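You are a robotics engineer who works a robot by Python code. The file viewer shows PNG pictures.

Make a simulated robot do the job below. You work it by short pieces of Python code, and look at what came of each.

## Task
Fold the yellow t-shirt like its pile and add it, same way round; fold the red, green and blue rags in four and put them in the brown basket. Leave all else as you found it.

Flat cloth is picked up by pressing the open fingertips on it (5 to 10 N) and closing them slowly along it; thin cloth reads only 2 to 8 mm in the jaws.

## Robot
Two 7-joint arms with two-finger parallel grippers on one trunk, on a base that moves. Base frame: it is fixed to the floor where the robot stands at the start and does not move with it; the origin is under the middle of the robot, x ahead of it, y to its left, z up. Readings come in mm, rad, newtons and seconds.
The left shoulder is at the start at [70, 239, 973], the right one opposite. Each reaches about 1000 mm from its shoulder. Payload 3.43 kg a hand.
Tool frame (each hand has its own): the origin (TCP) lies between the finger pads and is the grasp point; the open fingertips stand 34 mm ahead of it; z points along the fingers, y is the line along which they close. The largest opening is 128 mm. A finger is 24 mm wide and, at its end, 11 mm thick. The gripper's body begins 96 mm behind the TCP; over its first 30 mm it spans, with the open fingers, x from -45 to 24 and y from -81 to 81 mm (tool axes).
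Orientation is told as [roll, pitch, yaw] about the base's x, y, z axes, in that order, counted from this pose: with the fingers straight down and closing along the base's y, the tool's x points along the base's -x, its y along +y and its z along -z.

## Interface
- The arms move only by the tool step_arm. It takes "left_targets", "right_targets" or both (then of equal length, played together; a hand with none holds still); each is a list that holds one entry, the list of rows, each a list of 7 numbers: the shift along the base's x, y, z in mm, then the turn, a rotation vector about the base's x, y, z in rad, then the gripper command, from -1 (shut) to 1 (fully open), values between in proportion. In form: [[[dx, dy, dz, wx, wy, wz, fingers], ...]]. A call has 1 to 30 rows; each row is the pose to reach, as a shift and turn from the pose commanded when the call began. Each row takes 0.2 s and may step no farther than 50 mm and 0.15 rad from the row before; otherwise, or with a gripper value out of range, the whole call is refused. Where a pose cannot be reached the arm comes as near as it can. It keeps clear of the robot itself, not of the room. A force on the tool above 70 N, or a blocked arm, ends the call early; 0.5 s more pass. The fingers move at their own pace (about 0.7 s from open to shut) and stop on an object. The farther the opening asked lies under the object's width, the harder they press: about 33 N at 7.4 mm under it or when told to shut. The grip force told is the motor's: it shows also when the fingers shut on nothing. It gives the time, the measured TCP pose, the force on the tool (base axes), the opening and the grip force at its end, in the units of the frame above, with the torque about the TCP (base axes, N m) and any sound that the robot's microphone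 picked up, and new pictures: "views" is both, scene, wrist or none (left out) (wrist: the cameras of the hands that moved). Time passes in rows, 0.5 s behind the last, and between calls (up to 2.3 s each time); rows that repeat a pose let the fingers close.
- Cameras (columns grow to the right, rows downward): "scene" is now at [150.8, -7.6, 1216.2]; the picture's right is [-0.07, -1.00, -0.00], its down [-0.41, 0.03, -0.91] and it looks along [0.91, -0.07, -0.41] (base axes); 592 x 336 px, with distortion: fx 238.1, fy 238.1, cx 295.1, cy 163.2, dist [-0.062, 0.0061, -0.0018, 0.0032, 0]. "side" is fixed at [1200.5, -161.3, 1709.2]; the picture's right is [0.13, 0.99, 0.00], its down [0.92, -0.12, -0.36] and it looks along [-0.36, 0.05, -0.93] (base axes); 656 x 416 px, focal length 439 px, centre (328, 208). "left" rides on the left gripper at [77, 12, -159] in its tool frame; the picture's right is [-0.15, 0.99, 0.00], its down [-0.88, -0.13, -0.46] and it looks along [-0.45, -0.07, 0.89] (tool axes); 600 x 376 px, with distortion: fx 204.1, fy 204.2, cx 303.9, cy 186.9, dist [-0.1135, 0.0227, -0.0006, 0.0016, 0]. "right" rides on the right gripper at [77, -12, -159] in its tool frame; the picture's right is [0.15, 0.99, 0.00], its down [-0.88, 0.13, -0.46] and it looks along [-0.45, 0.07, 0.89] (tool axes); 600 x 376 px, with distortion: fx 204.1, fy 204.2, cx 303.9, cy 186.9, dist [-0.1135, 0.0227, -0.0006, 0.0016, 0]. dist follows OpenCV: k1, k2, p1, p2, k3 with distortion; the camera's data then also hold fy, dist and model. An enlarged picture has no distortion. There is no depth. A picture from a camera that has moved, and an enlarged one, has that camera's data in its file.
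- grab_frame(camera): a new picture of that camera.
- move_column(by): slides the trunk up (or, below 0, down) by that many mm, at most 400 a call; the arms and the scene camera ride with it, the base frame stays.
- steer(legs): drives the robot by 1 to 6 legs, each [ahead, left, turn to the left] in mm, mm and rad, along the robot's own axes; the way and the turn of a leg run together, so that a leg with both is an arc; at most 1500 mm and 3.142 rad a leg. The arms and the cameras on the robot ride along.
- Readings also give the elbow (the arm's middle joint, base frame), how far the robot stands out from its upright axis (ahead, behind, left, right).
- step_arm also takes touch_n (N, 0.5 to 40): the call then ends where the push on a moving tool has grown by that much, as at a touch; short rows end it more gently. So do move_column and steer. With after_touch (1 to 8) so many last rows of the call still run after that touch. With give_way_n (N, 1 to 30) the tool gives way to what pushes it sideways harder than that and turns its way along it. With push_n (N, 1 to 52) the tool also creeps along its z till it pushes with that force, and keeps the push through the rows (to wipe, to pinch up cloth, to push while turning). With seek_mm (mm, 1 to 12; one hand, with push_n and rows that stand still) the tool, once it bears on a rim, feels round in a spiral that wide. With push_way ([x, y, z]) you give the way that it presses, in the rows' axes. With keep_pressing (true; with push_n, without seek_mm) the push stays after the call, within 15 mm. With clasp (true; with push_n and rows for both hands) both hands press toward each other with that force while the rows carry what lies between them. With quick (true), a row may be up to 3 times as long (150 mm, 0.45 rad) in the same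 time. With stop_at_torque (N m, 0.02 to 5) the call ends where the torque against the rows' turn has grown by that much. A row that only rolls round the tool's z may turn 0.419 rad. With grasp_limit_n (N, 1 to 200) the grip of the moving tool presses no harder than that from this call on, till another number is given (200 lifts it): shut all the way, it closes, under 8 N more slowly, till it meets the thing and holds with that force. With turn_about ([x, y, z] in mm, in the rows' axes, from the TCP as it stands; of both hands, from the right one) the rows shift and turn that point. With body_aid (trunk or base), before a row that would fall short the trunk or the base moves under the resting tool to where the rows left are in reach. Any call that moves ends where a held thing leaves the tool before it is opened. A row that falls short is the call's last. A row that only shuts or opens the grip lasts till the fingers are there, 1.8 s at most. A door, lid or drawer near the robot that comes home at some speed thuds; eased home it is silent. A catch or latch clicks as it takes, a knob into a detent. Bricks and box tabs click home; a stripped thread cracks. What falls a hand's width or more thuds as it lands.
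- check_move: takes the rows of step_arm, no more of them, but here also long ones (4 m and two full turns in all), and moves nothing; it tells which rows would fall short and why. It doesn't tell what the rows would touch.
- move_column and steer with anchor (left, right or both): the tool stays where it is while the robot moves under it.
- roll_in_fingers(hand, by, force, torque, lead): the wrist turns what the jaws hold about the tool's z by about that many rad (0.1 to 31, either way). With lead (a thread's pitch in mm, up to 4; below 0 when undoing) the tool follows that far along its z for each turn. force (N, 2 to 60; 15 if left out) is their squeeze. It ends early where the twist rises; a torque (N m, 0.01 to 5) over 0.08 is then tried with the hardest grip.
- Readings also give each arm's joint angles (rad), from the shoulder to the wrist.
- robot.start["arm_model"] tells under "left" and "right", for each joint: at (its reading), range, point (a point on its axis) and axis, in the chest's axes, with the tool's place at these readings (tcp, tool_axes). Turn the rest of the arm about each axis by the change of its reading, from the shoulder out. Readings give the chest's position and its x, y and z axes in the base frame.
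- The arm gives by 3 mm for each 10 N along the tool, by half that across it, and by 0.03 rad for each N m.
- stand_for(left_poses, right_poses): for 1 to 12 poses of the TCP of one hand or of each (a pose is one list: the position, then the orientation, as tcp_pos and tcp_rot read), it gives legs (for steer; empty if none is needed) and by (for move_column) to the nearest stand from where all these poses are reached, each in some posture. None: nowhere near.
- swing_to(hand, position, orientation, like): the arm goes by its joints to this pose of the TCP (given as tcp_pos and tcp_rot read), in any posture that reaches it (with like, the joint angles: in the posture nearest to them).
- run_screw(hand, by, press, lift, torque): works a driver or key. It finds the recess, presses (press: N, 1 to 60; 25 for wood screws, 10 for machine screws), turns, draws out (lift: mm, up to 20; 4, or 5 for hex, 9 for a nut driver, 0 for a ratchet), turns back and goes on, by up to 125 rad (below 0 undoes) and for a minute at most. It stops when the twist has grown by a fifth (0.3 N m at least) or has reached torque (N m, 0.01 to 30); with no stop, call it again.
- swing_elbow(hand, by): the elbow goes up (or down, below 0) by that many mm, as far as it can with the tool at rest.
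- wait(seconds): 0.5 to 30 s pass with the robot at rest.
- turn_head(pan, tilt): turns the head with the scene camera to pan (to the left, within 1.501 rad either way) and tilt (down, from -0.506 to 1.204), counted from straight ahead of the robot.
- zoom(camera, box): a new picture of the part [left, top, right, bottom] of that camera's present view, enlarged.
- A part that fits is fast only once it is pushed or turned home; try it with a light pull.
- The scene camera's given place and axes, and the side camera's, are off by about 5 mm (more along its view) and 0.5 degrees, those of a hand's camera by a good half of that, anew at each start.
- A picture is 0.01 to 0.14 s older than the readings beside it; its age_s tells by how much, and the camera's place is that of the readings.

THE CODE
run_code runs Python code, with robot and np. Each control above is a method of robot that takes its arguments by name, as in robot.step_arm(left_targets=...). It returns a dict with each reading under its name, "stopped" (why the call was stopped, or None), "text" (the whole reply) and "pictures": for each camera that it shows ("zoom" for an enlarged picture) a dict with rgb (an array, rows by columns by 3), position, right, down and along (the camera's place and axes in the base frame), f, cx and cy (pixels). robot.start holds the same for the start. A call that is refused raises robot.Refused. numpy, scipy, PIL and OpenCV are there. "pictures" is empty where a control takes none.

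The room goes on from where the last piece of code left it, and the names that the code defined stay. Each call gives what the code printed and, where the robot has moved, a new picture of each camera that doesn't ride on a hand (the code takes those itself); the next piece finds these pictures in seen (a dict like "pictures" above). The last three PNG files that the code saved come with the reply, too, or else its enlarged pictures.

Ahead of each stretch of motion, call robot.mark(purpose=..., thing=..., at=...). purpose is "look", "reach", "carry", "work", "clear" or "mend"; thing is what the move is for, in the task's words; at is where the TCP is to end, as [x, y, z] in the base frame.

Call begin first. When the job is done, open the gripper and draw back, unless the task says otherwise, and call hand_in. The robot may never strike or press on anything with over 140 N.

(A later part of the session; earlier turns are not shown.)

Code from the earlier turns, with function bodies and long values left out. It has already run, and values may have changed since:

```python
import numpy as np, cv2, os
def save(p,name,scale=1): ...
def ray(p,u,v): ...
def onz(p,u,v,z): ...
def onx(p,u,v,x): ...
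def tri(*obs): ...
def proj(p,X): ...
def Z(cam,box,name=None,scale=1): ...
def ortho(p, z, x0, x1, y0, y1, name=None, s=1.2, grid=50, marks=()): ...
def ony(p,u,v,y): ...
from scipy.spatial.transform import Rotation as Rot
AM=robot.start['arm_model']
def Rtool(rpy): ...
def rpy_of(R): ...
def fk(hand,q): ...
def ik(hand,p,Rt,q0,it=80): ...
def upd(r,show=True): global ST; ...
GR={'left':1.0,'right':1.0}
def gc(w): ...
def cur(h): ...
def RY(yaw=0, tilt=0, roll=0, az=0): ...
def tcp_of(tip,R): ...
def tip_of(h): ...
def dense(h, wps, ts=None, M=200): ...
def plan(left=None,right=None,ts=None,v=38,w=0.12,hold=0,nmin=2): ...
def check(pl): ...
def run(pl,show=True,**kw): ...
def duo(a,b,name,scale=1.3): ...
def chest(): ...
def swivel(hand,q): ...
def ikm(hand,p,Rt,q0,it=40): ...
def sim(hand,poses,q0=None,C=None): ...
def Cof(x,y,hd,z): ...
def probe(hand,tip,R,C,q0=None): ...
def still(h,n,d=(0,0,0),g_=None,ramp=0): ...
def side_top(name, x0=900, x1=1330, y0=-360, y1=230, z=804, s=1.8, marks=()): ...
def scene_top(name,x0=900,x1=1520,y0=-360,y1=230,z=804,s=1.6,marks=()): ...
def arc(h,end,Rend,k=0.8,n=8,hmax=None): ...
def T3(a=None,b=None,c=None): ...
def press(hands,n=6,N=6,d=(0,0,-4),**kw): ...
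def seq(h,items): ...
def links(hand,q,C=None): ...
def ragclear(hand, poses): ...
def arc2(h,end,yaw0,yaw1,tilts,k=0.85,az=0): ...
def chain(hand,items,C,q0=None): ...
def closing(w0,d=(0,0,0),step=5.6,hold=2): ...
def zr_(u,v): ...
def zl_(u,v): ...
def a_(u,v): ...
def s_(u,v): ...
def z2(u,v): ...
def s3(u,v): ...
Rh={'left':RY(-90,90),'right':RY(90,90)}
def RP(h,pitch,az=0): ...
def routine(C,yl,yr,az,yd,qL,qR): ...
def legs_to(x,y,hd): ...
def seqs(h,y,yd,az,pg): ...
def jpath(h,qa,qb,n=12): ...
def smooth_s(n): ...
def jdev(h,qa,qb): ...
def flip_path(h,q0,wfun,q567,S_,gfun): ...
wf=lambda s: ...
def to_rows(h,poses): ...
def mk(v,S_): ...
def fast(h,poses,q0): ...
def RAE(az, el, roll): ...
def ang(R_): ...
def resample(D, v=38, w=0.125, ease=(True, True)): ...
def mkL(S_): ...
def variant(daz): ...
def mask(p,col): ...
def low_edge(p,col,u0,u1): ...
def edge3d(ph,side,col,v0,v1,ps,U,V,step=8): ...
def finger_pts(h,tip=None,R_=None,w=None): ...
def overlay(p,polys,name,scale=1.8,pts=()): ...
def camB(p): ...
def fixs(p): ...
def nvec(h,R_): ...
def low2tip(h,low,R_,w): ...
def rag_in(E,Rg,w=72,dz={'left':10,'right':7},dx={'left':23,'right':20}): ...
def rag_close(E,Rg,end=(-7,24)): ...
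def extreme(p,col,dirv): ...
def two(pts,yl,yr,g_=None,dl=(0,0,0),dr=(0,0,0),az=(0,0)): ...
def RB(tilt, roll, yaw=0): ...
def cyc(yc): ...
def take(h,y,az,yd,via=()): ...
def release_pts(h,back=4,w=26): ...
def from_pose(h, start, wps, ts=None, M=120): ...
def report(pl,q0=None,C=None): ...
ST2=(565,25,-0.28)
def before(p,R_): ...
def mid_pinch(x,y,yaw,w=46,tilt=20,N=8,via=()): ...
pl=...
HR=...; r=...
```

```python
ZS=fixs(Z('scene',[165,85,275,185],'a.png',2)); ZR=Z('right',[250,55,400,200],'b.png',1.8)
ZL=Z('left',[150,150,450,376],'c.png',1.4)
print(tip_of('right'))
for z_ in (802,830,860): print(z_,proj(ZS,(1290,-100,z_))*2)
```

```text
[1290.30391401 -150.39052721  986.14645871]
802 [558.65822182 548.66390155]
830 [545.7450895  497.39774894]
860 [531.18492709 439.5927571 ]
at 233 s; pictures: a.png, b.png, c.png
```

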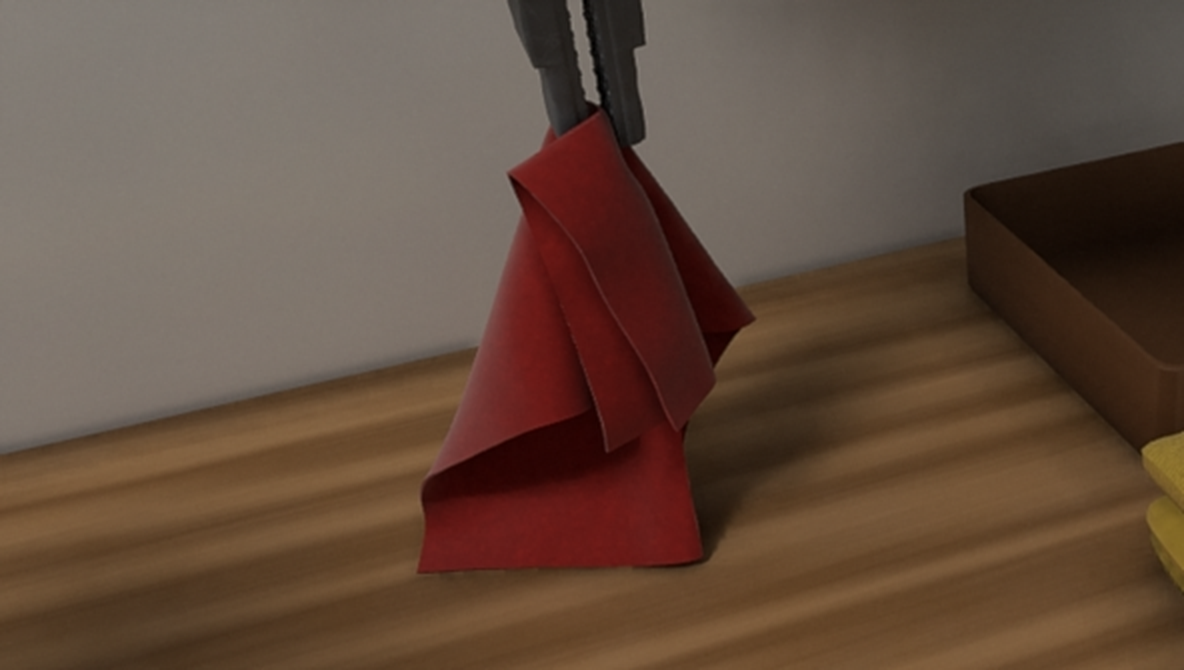

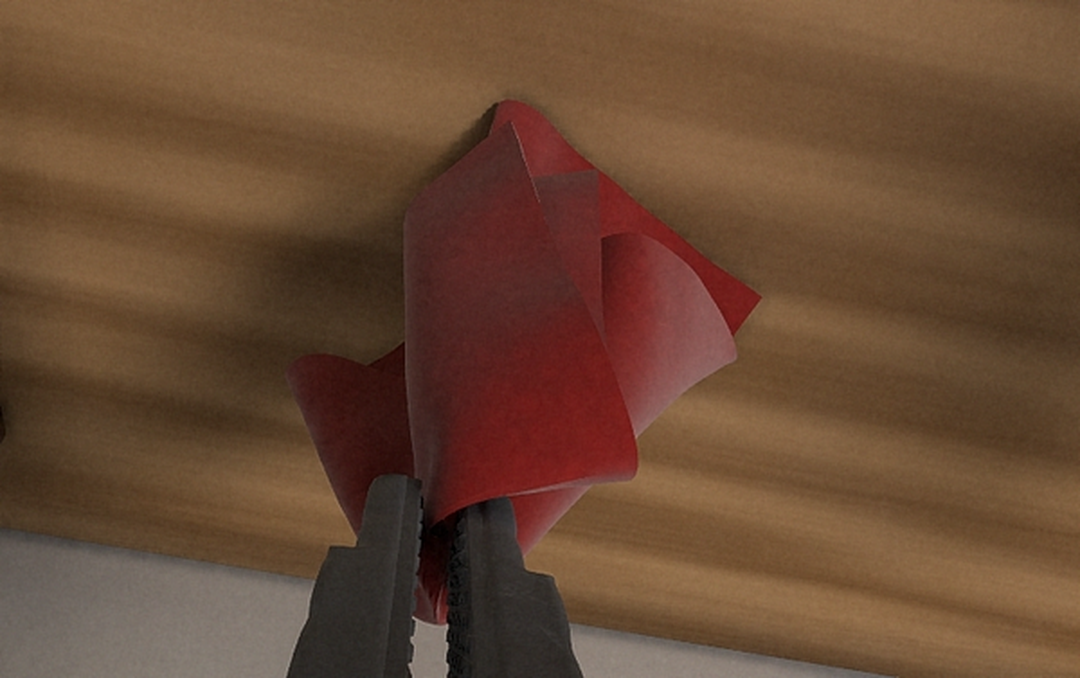

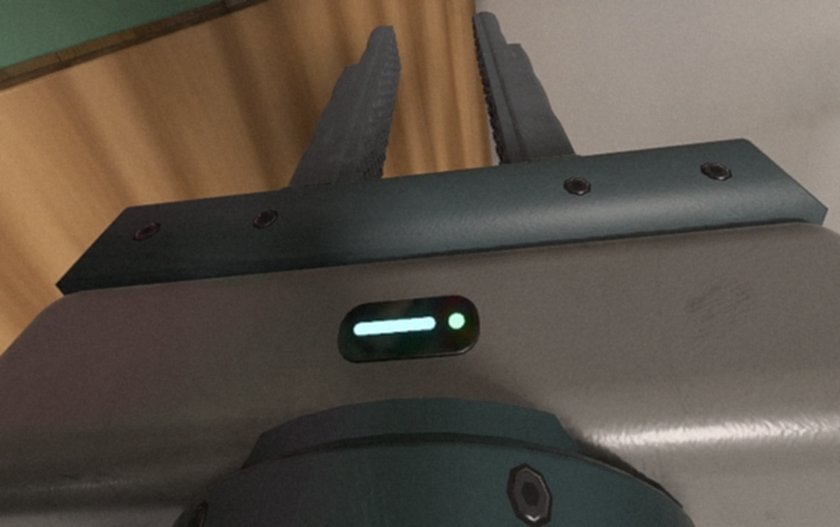

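```python
t=tip_of('right')
for nm,a_,b_ in (('C',(761,297),(418,573)),('A',(513,122),(683,431)),('B',(599,171),(608,451)),('ridge end',(637,475),(510,175)),('low bend',(505,100),(703,562)),('right flute',(290,372),(755,320)),('left flute',(737,355),(423,487))):
    X,e=tri((ZR,a_[0]/1.8,a_[1]/1.8),(ZS,b_[0]/2,b_[1]/2)); print(nm,X.round(),e,'dist from tip',round(np.linalg.norm(X-t)))
```

```text
C [1309.  -42.  797.] [0.4, 0.4] dist from tip 219
A [1234. -150.  880.] [1.5, 1.5] dist from tip 120
B [1246. -122.  872.] [0.3, 0.3] dist from tip 125
ridge end [1264. -112.  987.] [0.3, 0.3] dist from tip 47
low bend [1253. -153.  799.] [1.0, 1.0] dist from tip 191
right flute [1328. -214.  868.] [0.5, 0.5] dist from tip 139
left flute [1314.  -55.  836.] [0.3, 0.3] dist from tip 179
at 233 s; pictures: none, as the robot has not moved
```

```python
robot.mark(purpose='mend',thing='red rag',at=[1285,-40,1112])
pl=plan(right=[((1296,-110,1050),RB(26,0,0),None),((1304,-40,1085),RB(33,0,0),None)],v=20,hold=2)
report(pl); r=check(pl)
if 'every row' in r['text']:
    r=run(pl)
    p0=robot.grab_frame(camera='scene')['pictures']['scene']; u_,v_=proj(p0,(1304,-40,940))
    ZS=fixs(Z('scene',[int(u_-60),int(v_-65),int(u_+60),int(v_+65)],'a.png',2)); ZR=Z('right',[220,10,400,200],'b.png',1.8)
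```

```text
right 12 err 0 elbow z 1134 1191 y -342 -274 end [ 945. -275. 1192.] [ 2.03 -0.05 -1.4   1.06  1.47 -1.54  0.86]
12 rows; every row is in reach
t 235.5 stopped: None
  left [1236.3, 213.0, 998.0] [0.84, 0.0, -1.599] F [-2.6, -0.4, -1.8] w 38.4 g 0.1 elb [979.0, 542.0, 1106.0] q [2.115, 1.117, -1.714, 2.26, 1.147, -1.524, -0.202]
  right [1285.6, -39.5, 1114.1] [-0.004, -0.576, 0.002] F [-1.6, -0.9, -0.2] w 8.2 g 22.8 elb [962.0, -269.9, 1154.0] q [1.916, -0.082, -1.162, 1.079, 1.241, -1.696, 0.841]
   right joints allow a turn about the tool's z of: [2.443, -3.84] | robot x, y, heading: [562.5, 24.5, -0.276] | stands out: [740.0, 300.0, 680.0, 300.0] | chest position: [567.7, 26.8, 997.1]
at 236 s; pictures: scene, side, a.png, b.png
```

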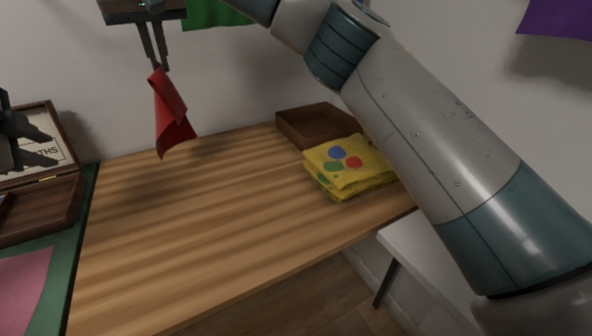

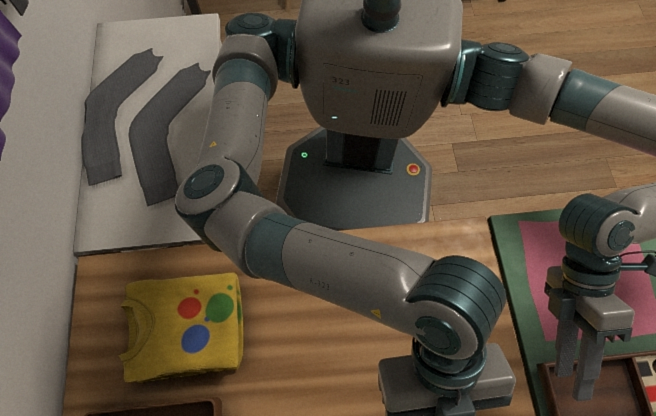

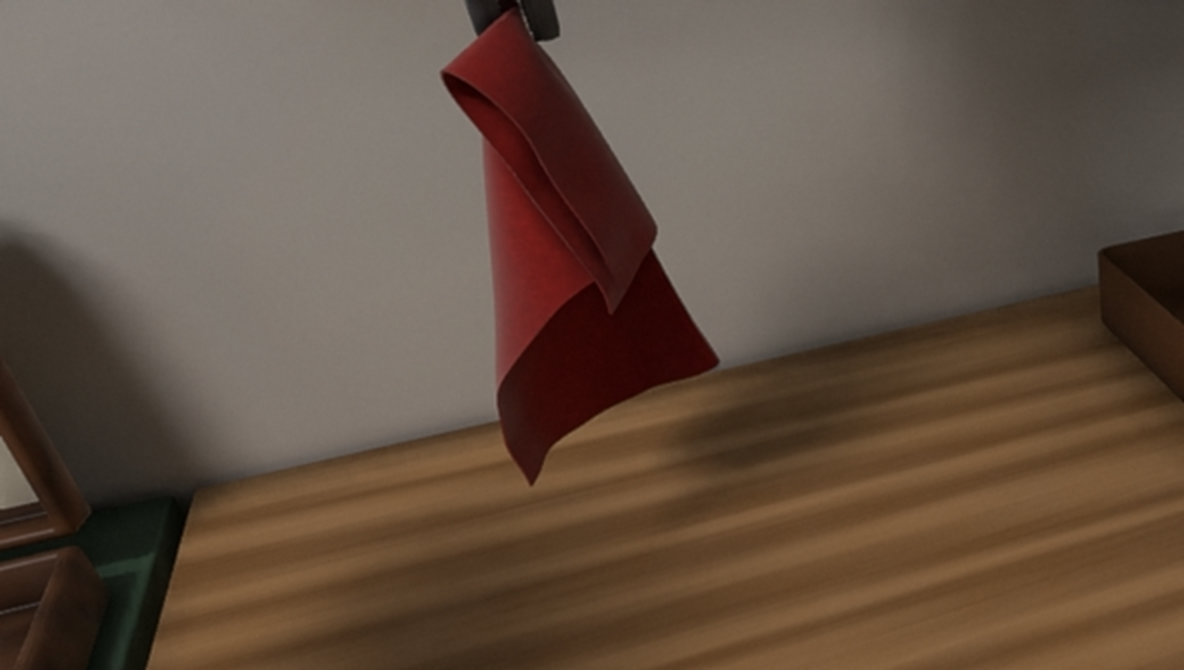

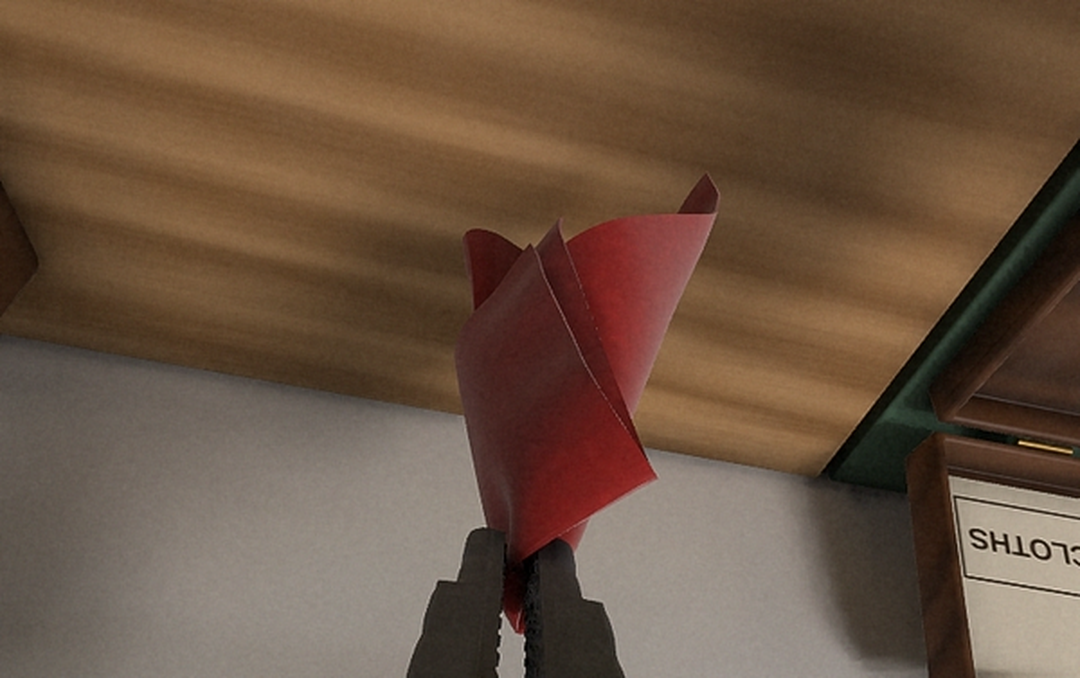

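```python
p0=robot.grab_frame(camera='scene')['pictures']['scene']; u_,v_=proj(p0,(1304,-40,940))
ZS=fixs(Z('scene',[int(u_-60),int(v_-65),int(u_+60),int(v_+65)],'a.png',2)); ZR=Z('right',[220,10,400,200],'b.png',1.8)
ZT=Z('side',[380,330,560,416],'c.png',1.4)
```

```text
at 237 s; pictures: a.png, b.png, c.png
```

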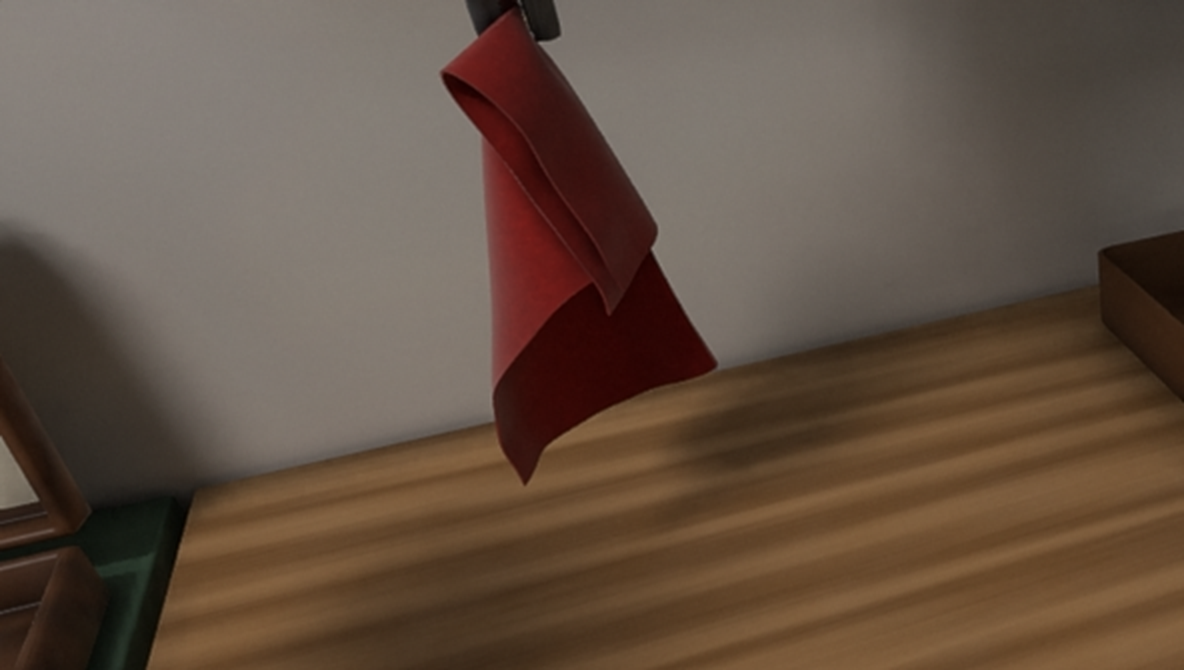

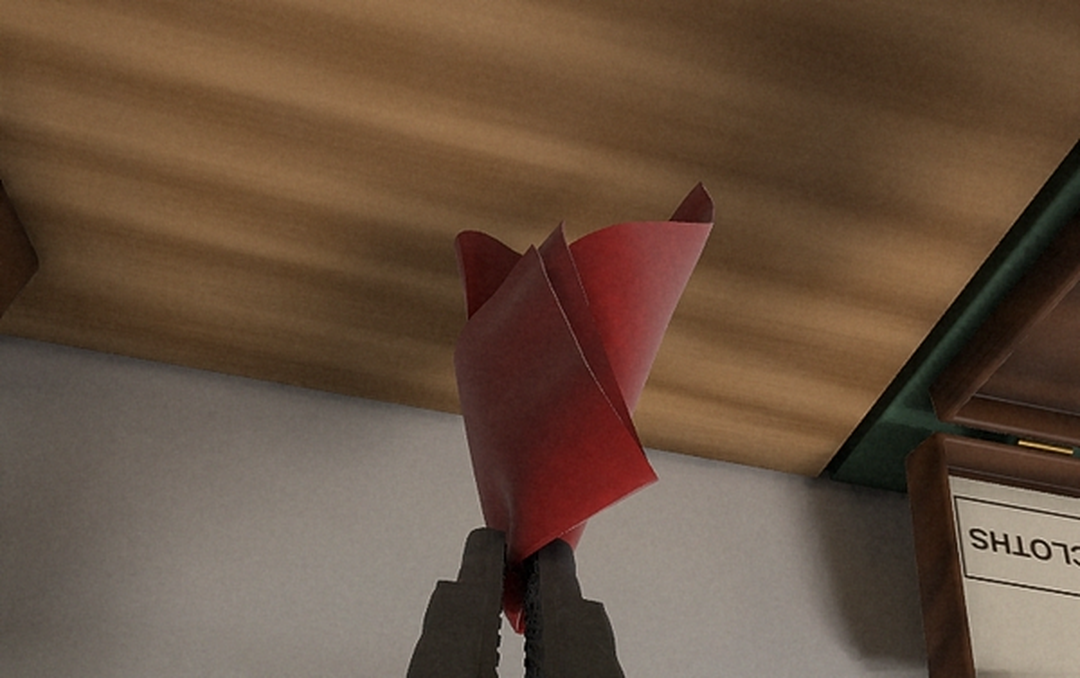

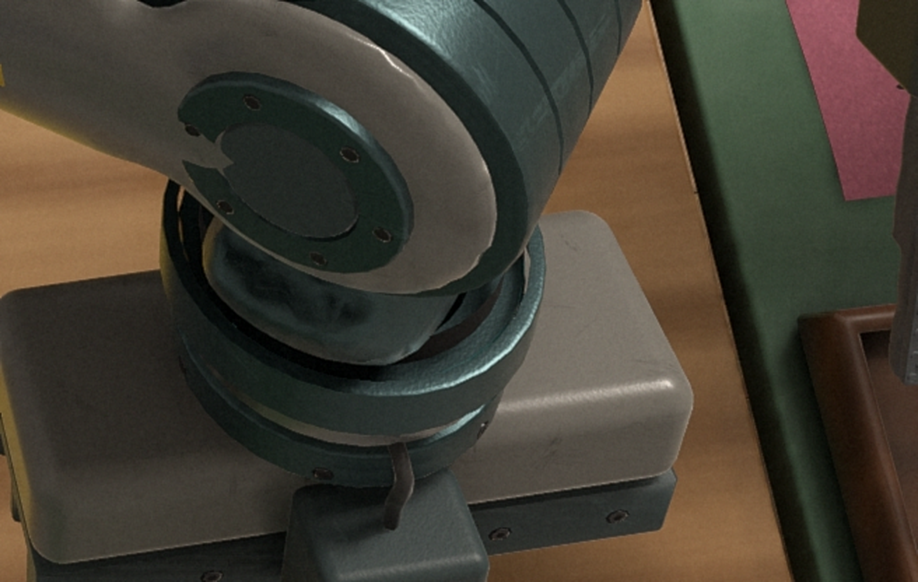

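```python
t=tip_of('right'); print(t.round())
for nm,a_,b_ in (('C',(700,182),(525,485)),('left flute',(713,222),(495,392)),('CB mid',(620,224),(545,325)),('CD near',(675,215),(545,450)),('right flute',(458,238),(717,365)),('A',(533,246),(610,314)),('B',(563,222),(608,314)),('A side',(457,350),(657,235)),('ridge end',(657,480),(442,73))):
    X,e=tri((ZR,a_[0]/1.8,a_[1]/1.8),(ZS,b_[0]/2,b_[1]/2)); print(nm,X.round(),e,'dist from tip',round(np.linalg.norm(X-t)))
```

```text
[1304.  -40. 1086.]
C [1280.   22.  876.] [0.7, 0.7] dist from tip 220
left flute [1265.   18.  937.] [0.3, 0.3] dist from tip 164
CB mid [1256.  -16.  968.] [4.5, 4.5] dist from tip 129
CD near [1289.   11.  888.] [1.7, 1.7] dist from tip 204
right flute [1308.  -83.  902.] [0.1, 0.1] dist from tip 188
A [1273.  -44.  960.] [4.9, 4.9] dist from tip 130
B [1260.  -39.  966.] [0.8, 0.8] dist from tip 127
A side [1306.  -72.  981.] [0.7, 0.7] dist from tip 110
ridge end [1259.   -9. 1081.] [0.9, 0.9] dist from tip 55
at 237 s; pictures: none, as the robot has not moved
```

```python
def RH(h,az,el,roll=0):
    return (Rot.from_euler('z',az,degrees=True)*Rot.from_euler('y',-el,degrees=True)*Rot.from_euler('x',roll,degrees=True)).as_matrix()@Rh[h]
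print(RH('left',-38,10,-90)[:,0].round(2))
for roll in (-90,90):
    RL=RH('left',-36,8,roll); g=np.array([1239,-99,980.])
    pl=plan(left=[((1270,90,985),RH('left',-15,-20,roll/2),50),(g-75*RL[:,2],RL,56)],right=[((1290,-80,1130),RB(33,0,18),None),((1275,-120,1165),RB(33,0,35),None)],v=26)
    report(pl); o=sim('left',pl['left']); print(probe('left',g,RL,chest(),o[-1][0]))
```

```text
[ 0.14 -0.11 -0.98]
left 17 err 16 elbow z 913 1102 y 419 542 end [1078.  419.  914.] [ 1.31  0.78 -1.52  2.49 -0.34 -1.38  1.52]
right 17 err 0 elbow z 1169 1192 y -352 -273 end [ 925. -353. 1192.] [ 2.01  0.14 -1.16  0.97  1.66 -1.62  0.07]
(array([ 1.36,  0.7 , -1.5 ,  2.31, -0.29, -1.24,  1.55]), 0, np.float64(0.0), array([1094.,  388.,  926.]))
left 19 err 15 elbow z 1077 1114 y 376 540 end [1096.  377. 1077.] [ 1.85  0.66 -2.17  2.49 -0.38 -1.56 -1.14]
right 19 err 0 elbow z 1169 1192 y -352 -272 end [ 925. -353. 1192.] [ 2.01  0.14 -1.16  0.97  1.66 -1.62  0.07]
(array([ 1.87,  0.6 , -2.13,  2.31, -0.31, -1.4 , -1.08]), 0, np.float64(0.0), array([1101.,  352., 1090.]))
at 237 s; pictures: none, as the robot has not moved
```

```python
RL=RH('left',-34,6,-90); g=np.array([1245,-139,992.])
pl=plan(left=[((1275,70,1000),RH('left',-12,-22,-35),50),(g-68*RL[:,2],RL,56)],right=[((1292,-100,1135),RB(34,0,18),None),((1281,-160,1177),RB(35,0,35),None)],v=26,hold=2)
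report(pl); r=check(pl); o=sim('left',pl['left'])
if 'every row' in r['text'] and min(a[3][2] for a in o)>900:
    robot.mark(purpose='mend',thing='red rag',at=tcp_of(g,RL).round().tolist())
    r=run(pl)
    p0=robot.grab_frame(camera='scene')['pictures']['scene']; u_,v_=proj(p0,(1260,-140,1050))
    ZS=fixs(Z('scene',[int(u_-60),max(0,int(v_-65)),int(u_+60),int(v_+65)],'a.png',1.8)); ZL=Z('left',[180,60,430,230],'b.png',1.8); ZR=Z('right',[220,10,400,200],'c.png',1.6)
```

```text
left 19 err 0 elbow z 930 1105 y 356 540 end [1105.  356.  930.] [ 1.38  0.63 -1.5   2.45 -0.23 -1.49  1.49]
right 19 err 0 elbow z 1169 1190 y -373 -275 end [ 918. -373. 1191.] [ 2.01  0.19 -1.13  0.94  1.66 -1.62 -0.  ]
19 rows; every row is in reach
t 241.1 stopped: None
  left [1160.2, -83.0, 981.3] [-3.11, -1.466, 2.515] F [-4.7, -1.0, -1.3] w 55.4 g 0.1 elb [1104.0, 354.0, 930.0] q [1.379, 0.627, -1.494, 2.464, -0.229, -1.499, 1.482]
  right [1265.0, -171.8, 1204.9] [0.004, -0.606, 0.602] F [-1.0, 0.2, -0.3] w 8.2 g 22.3 elb [931.0, -366.0, 1172.0] q [1.946, 0.147, -0.948, 0.955, 1.497, -1.721, 0.017]
   left joints allow a turn about the tool's z of: [5.585, -2.967] | right joints allow a turn about the tool's z of: [2.967, -2.967] | robot x, y, heading: [562.5, 24.5, -0.276] | stands out: [760.0, 300.0, 540.0, 360.0] | chest position: [567.8, 25.2, 997.2]
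at 242 s; pictures: scene, side, a.png, b.png, c.png
```

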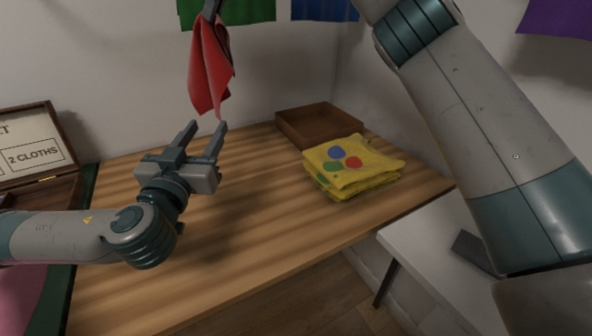

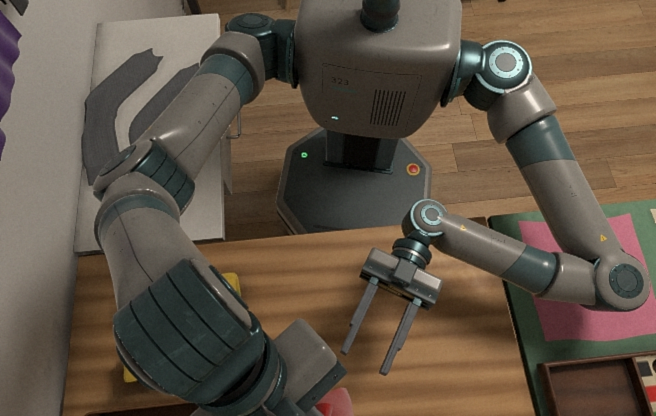

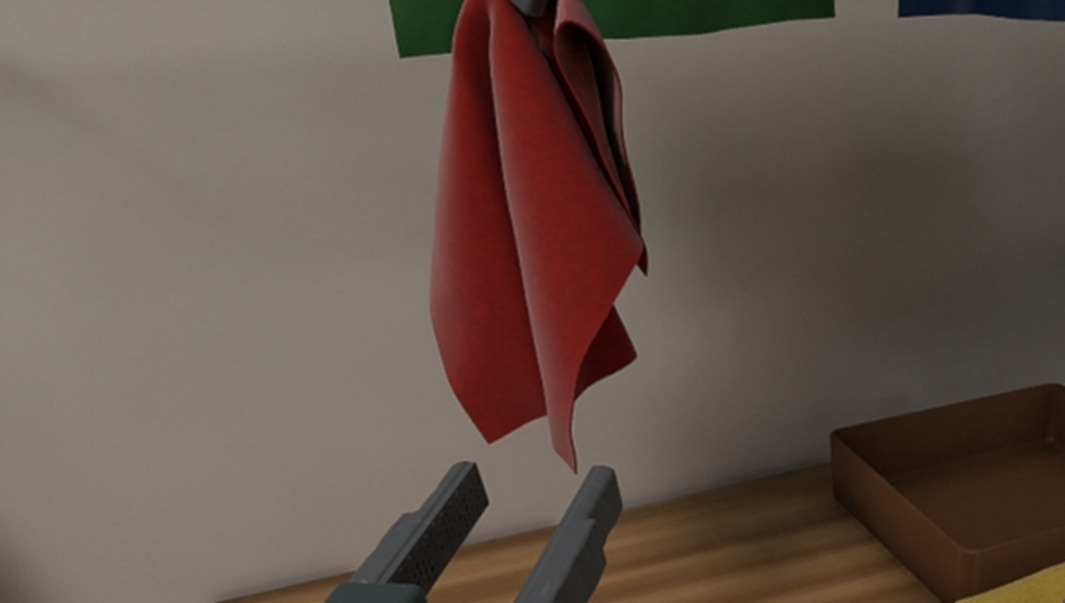

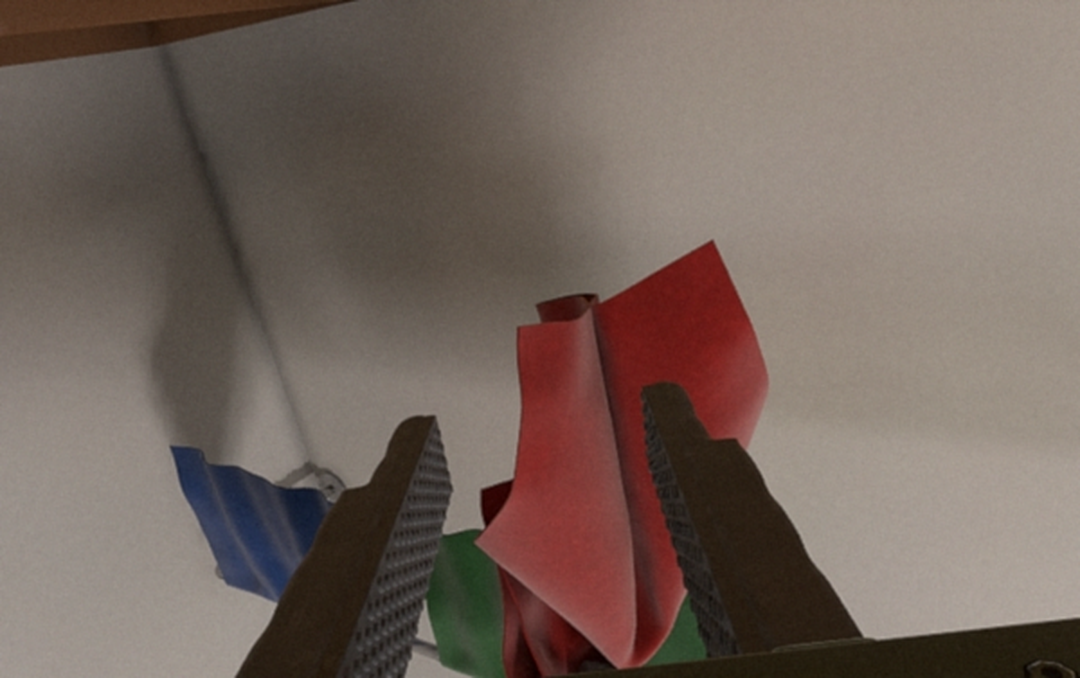

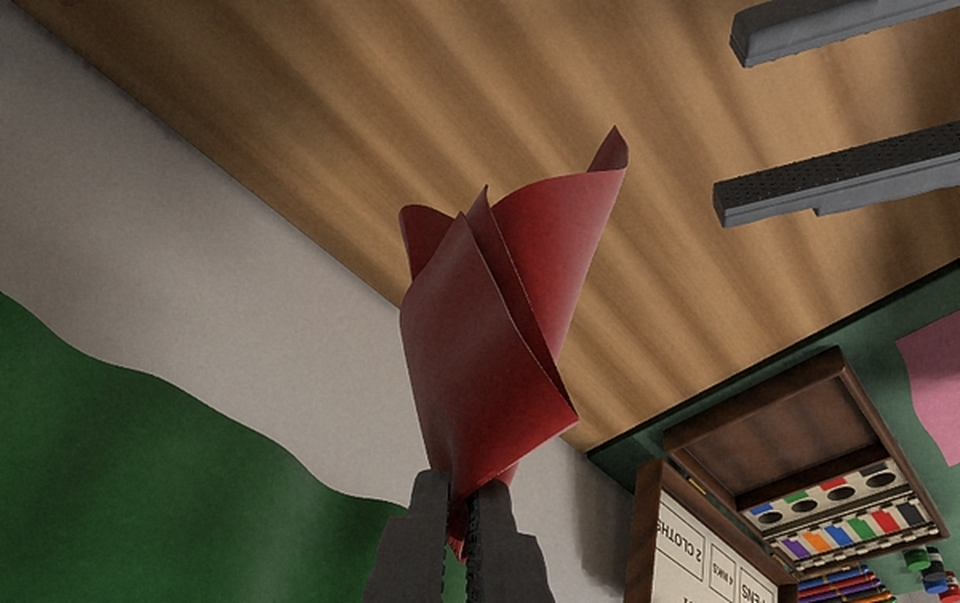

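```python
p0=robot.grab_frame(camera='scene')['pictures']['scene']; u_,v_=proj(p0,(1235,-130,1010))
ZS=fixs(Z('scene',[int(u_-35),int(v_-35),int(u_+35),int(v_+35)],'a.png',1.8)); ZL=Z('left',[250,80,370,200],'b.png',1.8); ZR=Z('right',[270,20,400,130],'c.png',1.6)
```

```text
at 242 s; pictures: a.png, b.png, c.png
```

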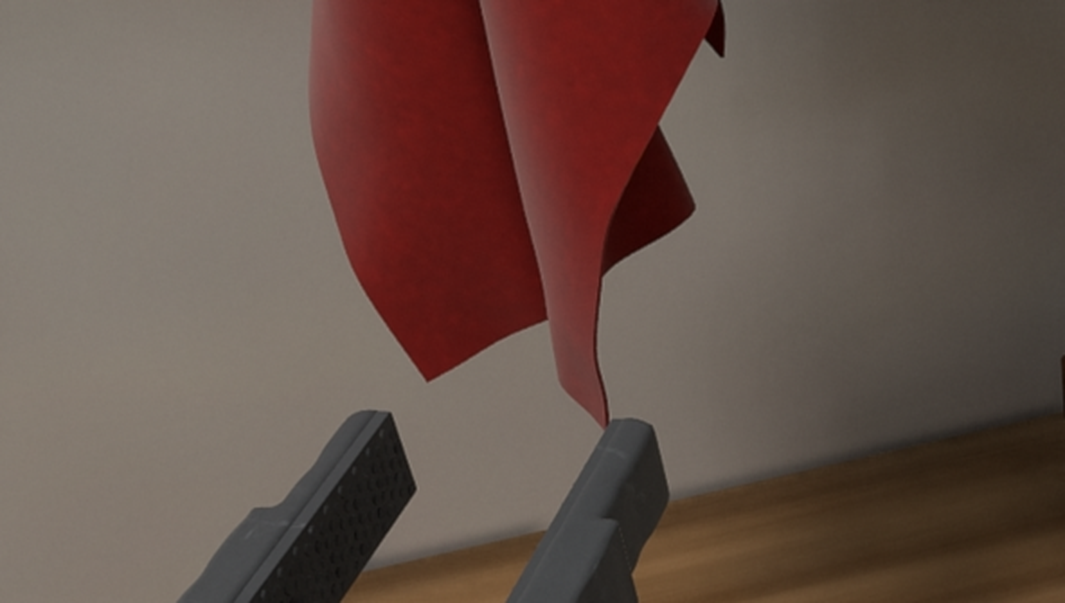

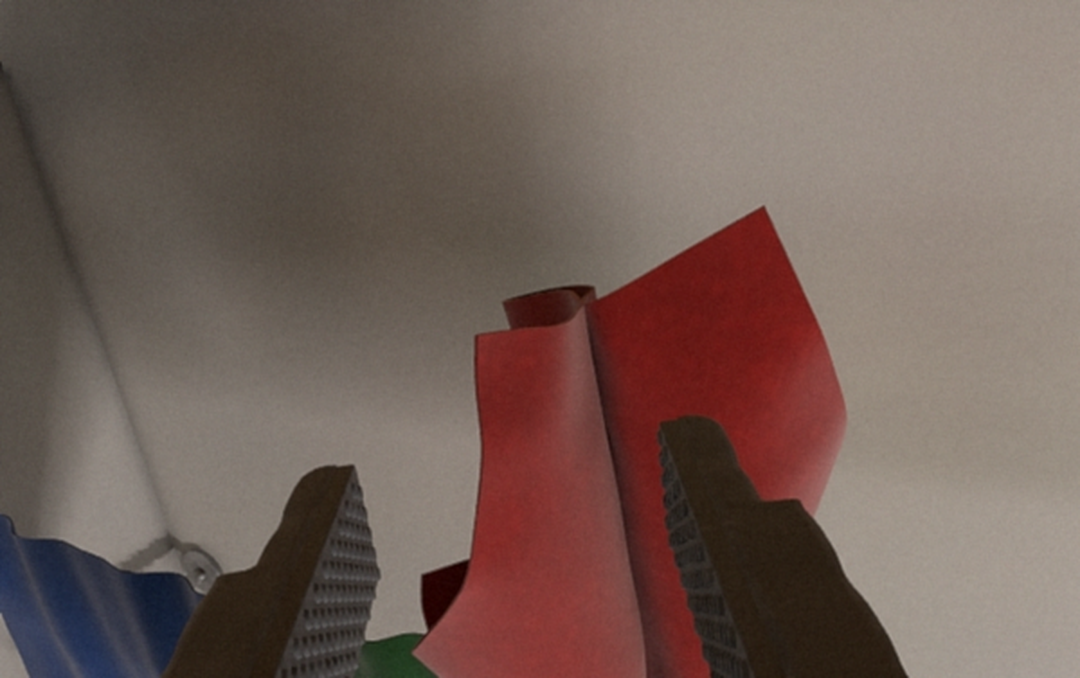

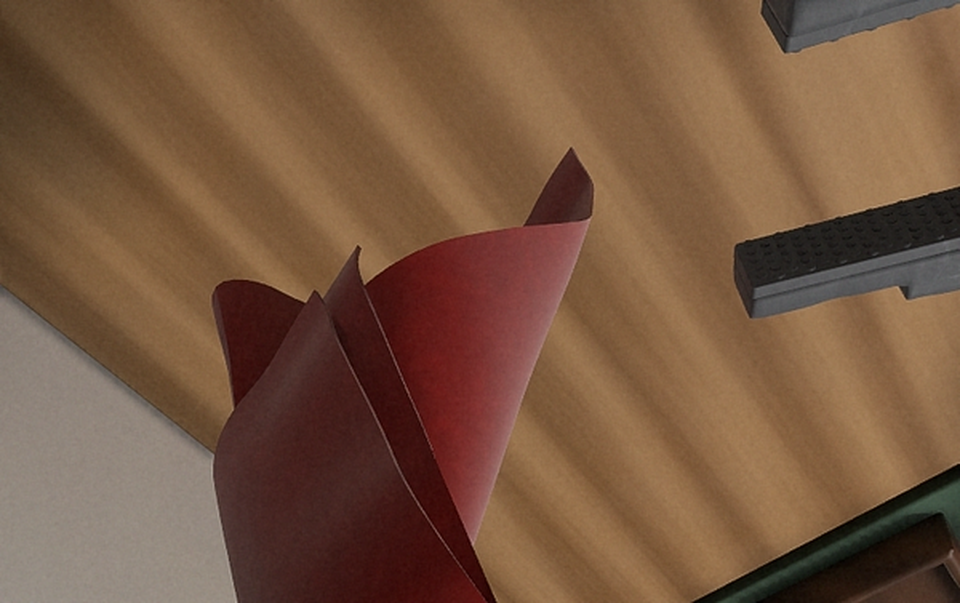

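```python
print('C',tri((ZL,475/1.8,336/1.8),(ZS,608/1.8,428/1.8),(ZR,572/1.6,148/1.6)), tri((ZL,475/1.8,336/1.8),(ZR,572/1.6,148/1.6)))
print('CB1',tri((ZL,481/1.8,470/1.8),(ZS,596/1.8,350/1.8),(ZR,593/1.6,185/1.6)))
print('CB2',tri((ZL,467/1.8,578/1.8),(ZS,604/1.8,255/1.8),(ZR,590/1.6,218/1.6)))
print('CD1',tri((ZL,572/1.8,319/1.8),(ZS,562/1.8,385/1.8)))
print('D',tri((ZL,765/1.8,206/1.8),(ZS,428/1.8,381/1.8)))
print('tipL',tip_of('left').round(),cur('left')[1][:,2].round(2))
```

```text
C (array([1224.27151773, -134.59406542,  968.1255395 ]), [2.2, 0.9, 2.2]) (array([1223.87063586, -133.87299004,  967.10532882]), [2.1, 2.1])
CB1 (array([1218.01090692, -134.23453829,  995.69269635]), [2.7, 0.8, 1.9])
CB2 (array([1215.11547826, -140.83382861, 1023.19931695]), [2.7, 1.4, 1.9])
CD1 (array([1252.61614117, -127.73870107,  973.14386311]), [2.5, 2.5])
D (array([1299.86356917,  -98.54922683,  961.10882402]), [1.0, 1.0])
tipL [1188. -102.  985.] [ 0.82 -0.56  0.1 ]
at 242 s; pictures: none, as the robot has not moved
```

```python
RL=RH('left',-16,9,-90); g=np.array([1246,-134,995.])
pl=plan(left=[(g-38*RL[:,2]+[0,-2,0],RH('left',-22,8,-90),52),(g,RL,48)],v=16)
pl['left']+=seq('left',[(g,RL,w_) for w_ in (34,20,8,0,0,0)])
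report(pl); r=check(pl)
if 'every row' in r['text']:
    r=run(pl)
    p0=robot.grab_frame(camera='scene')['pictures']['scene']; u_,v_=proj(p0,(1245,-134,1030))
    ZS=fixs(Z('scene',[int(u_-50),max(0,int(v_-55)),int(u_+50),int(v_+55)],'a.png',1.6)); ZL=Z('left',[230,70,400,220],'b.png',1.6); ZR=Z('right',[250,10,420,150],'c.png',1.6)
```

```text
left 13 err 0 elbow z 809 926 y 231 343 end [1083.  232.  810.] [ 1.07  0.31 -1.15  2.18 -0.48 -1.62  1.09]
13 rows; every row is in reach
t 245.2 stopped: None
  left [1214.0, -125.0, 989.9] [3.133, -1.417, 2.873] F [-5.4, -0.8, -2.5] w 2.0 g 26.1 elb [1120.0, 249.0, 926.0] q [1.389, 0.379, -1.496, 2.19, -0.318, -1.778, 1.428]
  right [1264.9, -172.3, 1204.7] [0.005, -0.606, 0.602] F [-1.1, 0.2, -0.2] w 8.2 g 22.1 elb [931.0, -366.0, 1172.0] q [1.946, 0.147, -0.948, 0.955, 1.499, -1.721, 0.017]
   left joints allow a turn about the tool's z of: [5.585, -2.618] | robot x, y, heading: [562.5, 24.5, -0.276] | stands out: [760.0, 300.0, 430.0, 360.0] | chest position: [567.9, 24.7, 996.9]
at 246 s; pictures: scene, side, a.png, b.png, c.png
```

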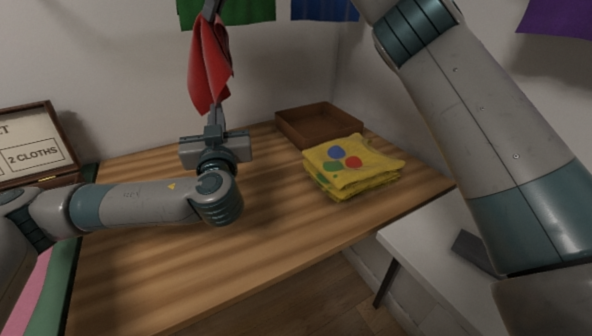

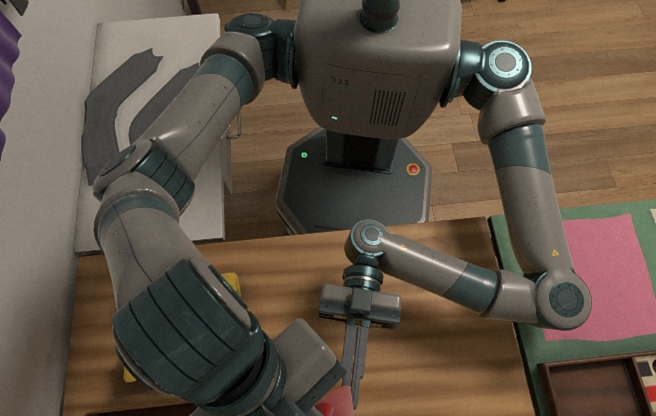

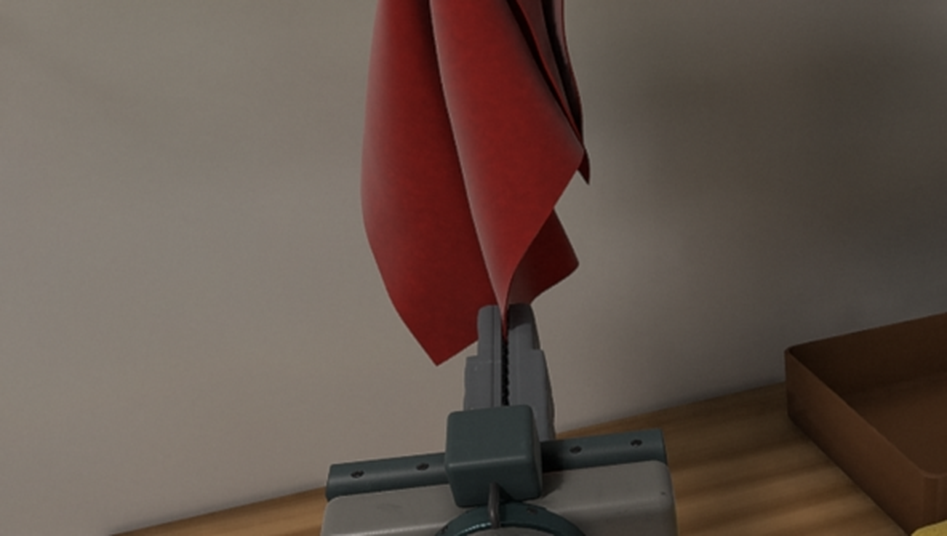

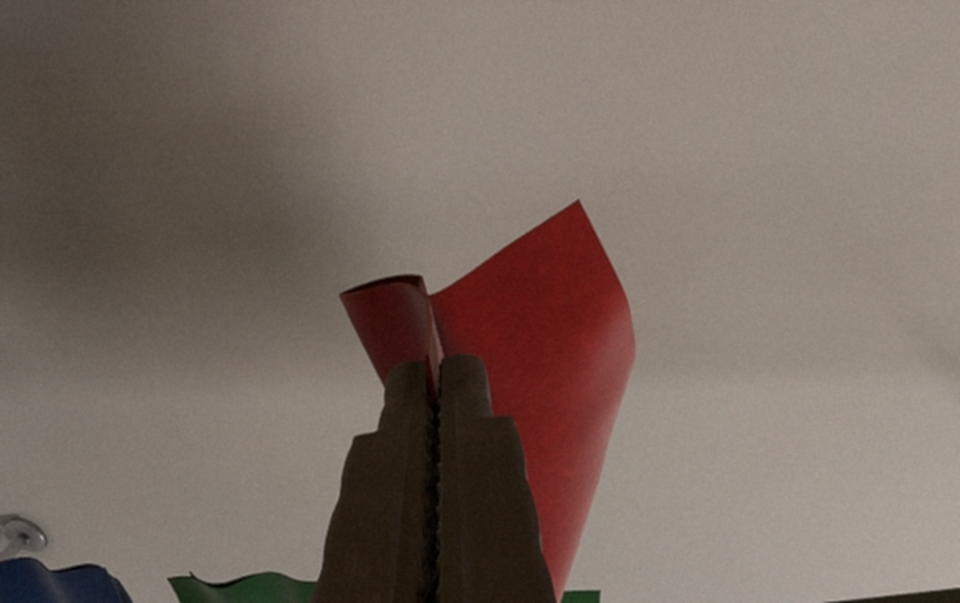

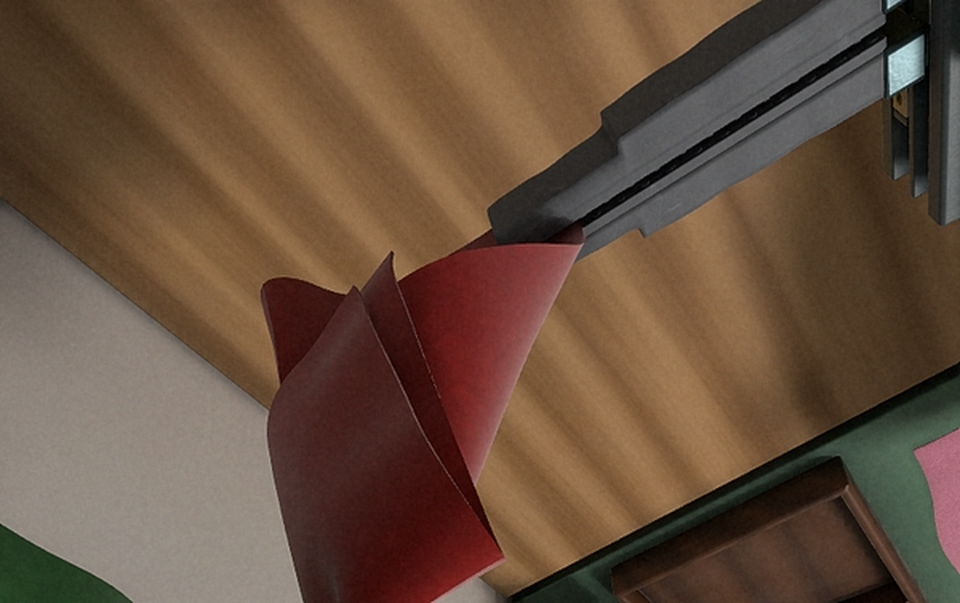

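```python
GR['left']=-1.0
Lw=[((1248,-40,1050),RH('left',-16,3,-65),None),((1252,60,1140),RH('left',-14,-6,-25),None),((1255,100,1195),RH('left',-12,-12,0),None)]
Rw=[((1277,-150,1160),RB(35,0,32),None),((1270,-80,1110),RB(38,0,28),None),((1265,-35,1085),RB(40,0,25),None)]
pl=plan(left=Lw,right=Rw,v=24)
print('grip gap',[int(np.linalg.norm(a[0]+34*a[1][:,2]-b[0]-34*b[1][:,2])) for a,b in zip(pl['left'],pl['right'])])
op=seq('right',[(Rw[-1][0],Rw[-1][1],w_) for w_ in (20,40,48)])
aw=resample({'right':from_pose('right',(Rw[-1][0],Rw[-1][1],48),[((1240,-60,1095),RB(46,0,25),50),((1190,-70,1020),RB(62,0,28),50)],ts=[0.4,1])},v=26)['right']
pl['right']+=op+aw; pl['left']+=[pl['left'][-1]]*(len(op)+len(aw))
report(pl); r=check(pl)
def safe(pl,zmin=900):
    return all(min(a[3][2] for a in sim(h,pl[h]))>zmin for h in pl)
if 'every row' in r['text'] and safe(pl):
    robot.mark(purpose='mend',thing='red rag',at=tcp_of(Lw[-1][0],Lw[-1][1]).round().tolist())
    r=run(pl)
    p0=robot.grab_frame(camera='scene')['pictures']['scene']; u_,v_=proj(p0,(1260,90,1000))
    ZS=fixs(Z('scene',[max(0,int(u_-70)),max(0,int(v_-90)),int(u_+70),int(v_+80)],'a.png',1.8)); HL=robot.grab_frame(camera='left')['pictures']['left']; HR=robot.grab_frame(camera='right')['pictures']['right']; save(HL,'b.png',1.6); save(HR,'c.png',1.6)
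```

```text
grip gap [184, 179, 172, 166, 160, 157, 153, 147, 142, 140, 140, 143, 150, 159, 167, 172, 174]
left 28 err 0 elbow z 886 1149 y 255 477 end [1020.  477. 1149.] [ 2.11  0.91 -1.38  2.24  0.87 -1.57 -0.25]
right 28 err 0 elbow z 1041 1187 y -492 -364 end [ 897. -493. 1042.] [ 1.65  0.47 -1.22  2.11  0.98 -1.18  0.97]
28 rows; every row is in reach
at 246 s; pictures: scene, side
```

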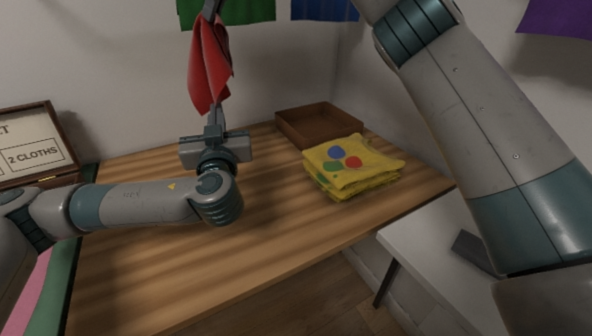

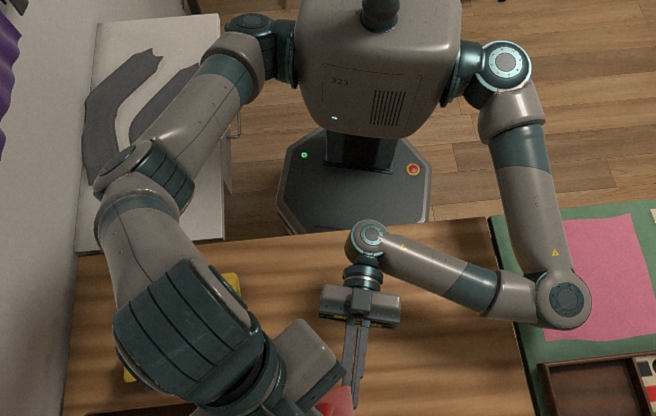

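```python
MARG=np.array([0.3,0.2,0.4,0,0.4,0.2,0.4])
def ikm(hand,p,Rt,q0,it=40):
    m=AM[hand]; rg=np.array(m['range']); q,ep,er,el=ik(hand,p,Rt,q0)
    for k in range(it):
        pen=np.maximum(0,rg[:,0]+MARG-q)-np.maximum(0,q-(rg[:,1]-MARG)); pen[3]=0
        if np.abs(pen).max()<0.01: break
        x,R,P,A=fk(hand,q); J=np.r_[np.cross(A,x-P).T/300,A.T]
        nv=np.linalg.svd(J)[2][-1]; d=nv*(nv@pen)
        if np.abs(d).max()<0.002: break
        q,ep,er,el=ik(hand,p,Rt,q+d*min(1,0.08/np.abs(d).max()))
    return q,ep,er,el
def towel_gap(pl):
    # least gap between the right elbow and the wall towels / wall
    g_=1e3
    for a in sim('right',pl['right']):
        e=a[3]; dy=max(0,e[1]+566); dz=max(0,1175-e[2]); dx=max(0,e[0]-925); g_=min(g_,np.sqrt(dx*dx+dy*dy+dz*dz)-65,e[1]+655-65)
    return round(g_)
report(pl); print(towel_gap(pl))
if safe(pl) and towel_gap(pl)>15:
    robot.mark(purpose='mend',thing='red rag',at=tcp_of(Lw[-1][0],Lw[-1][1]).round().tolist())
    r=run(pl)
    p0=robot.grab_frame(camera='scene')['pictures']['scene']; u_,v_=proj(p0,(1260,90,1000))
    ZS=fixs(Z('scene',[max(0,int(u_-70)),max(0,int(v_-90)),int(u_+70),int(v_+80)],'a.png',1.8)); HL=robot.grab_frame(camera='left')['pictures']['left']; HR=robot.grab_frame(camera='right')['pictures']['right']; save(HL,'b.png',1.6); save(HR,'c.png',1.6)
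```

```text
left 28 err 0 elbow z 930 1171 y 256 484 end [1003.  484. 1172.] [ 2.23  0.92 -1.53  2.24  0.89 -1.5  -0.2 ]
right 28 err 0 elbow z 983 1170 y -471 -350 end [ 916. -471.  984.] [ 1.49  0.4  -1.02  2.11  0.95 -1.35  0.85]
114
t 251.9 stopped: None
  left [1223.1, 107.6, 1201.8] [1.361, -0.004, -1.786] F [-5.0, -0.7, -1.9] w 2.0 g 26.6 elb [1001.0, 485.0, 1170.0] q [2.22, 0.925, -1.513, 2.243, 0.899, -1.503, -0.204]
  right [1163.2, -83.3, 1035.9] [-0.003, -1.084, 0.497] F [-2.7, -1.3, -0.1] w 51.0 g 0.0 elb [915.0, -473.0, 987.0] q [1.504, 0.407, -1.021, 2.117, 0.953, -1.344, 0.855]
   left joints allow a turn about the tool's z of: [3.142, -3.665] | right joints allow a turn about the tool's z of: [2.793, -5.934] | robot x, y, heading: [562.5, 24.5, -0.276] | stands out: [660.0, 300.0, 630.0, 460.0] | chest position: [567.2, 25.6, 996.5]
at 253 s; pictures: scene, side, a.png, b.png, c.png
```

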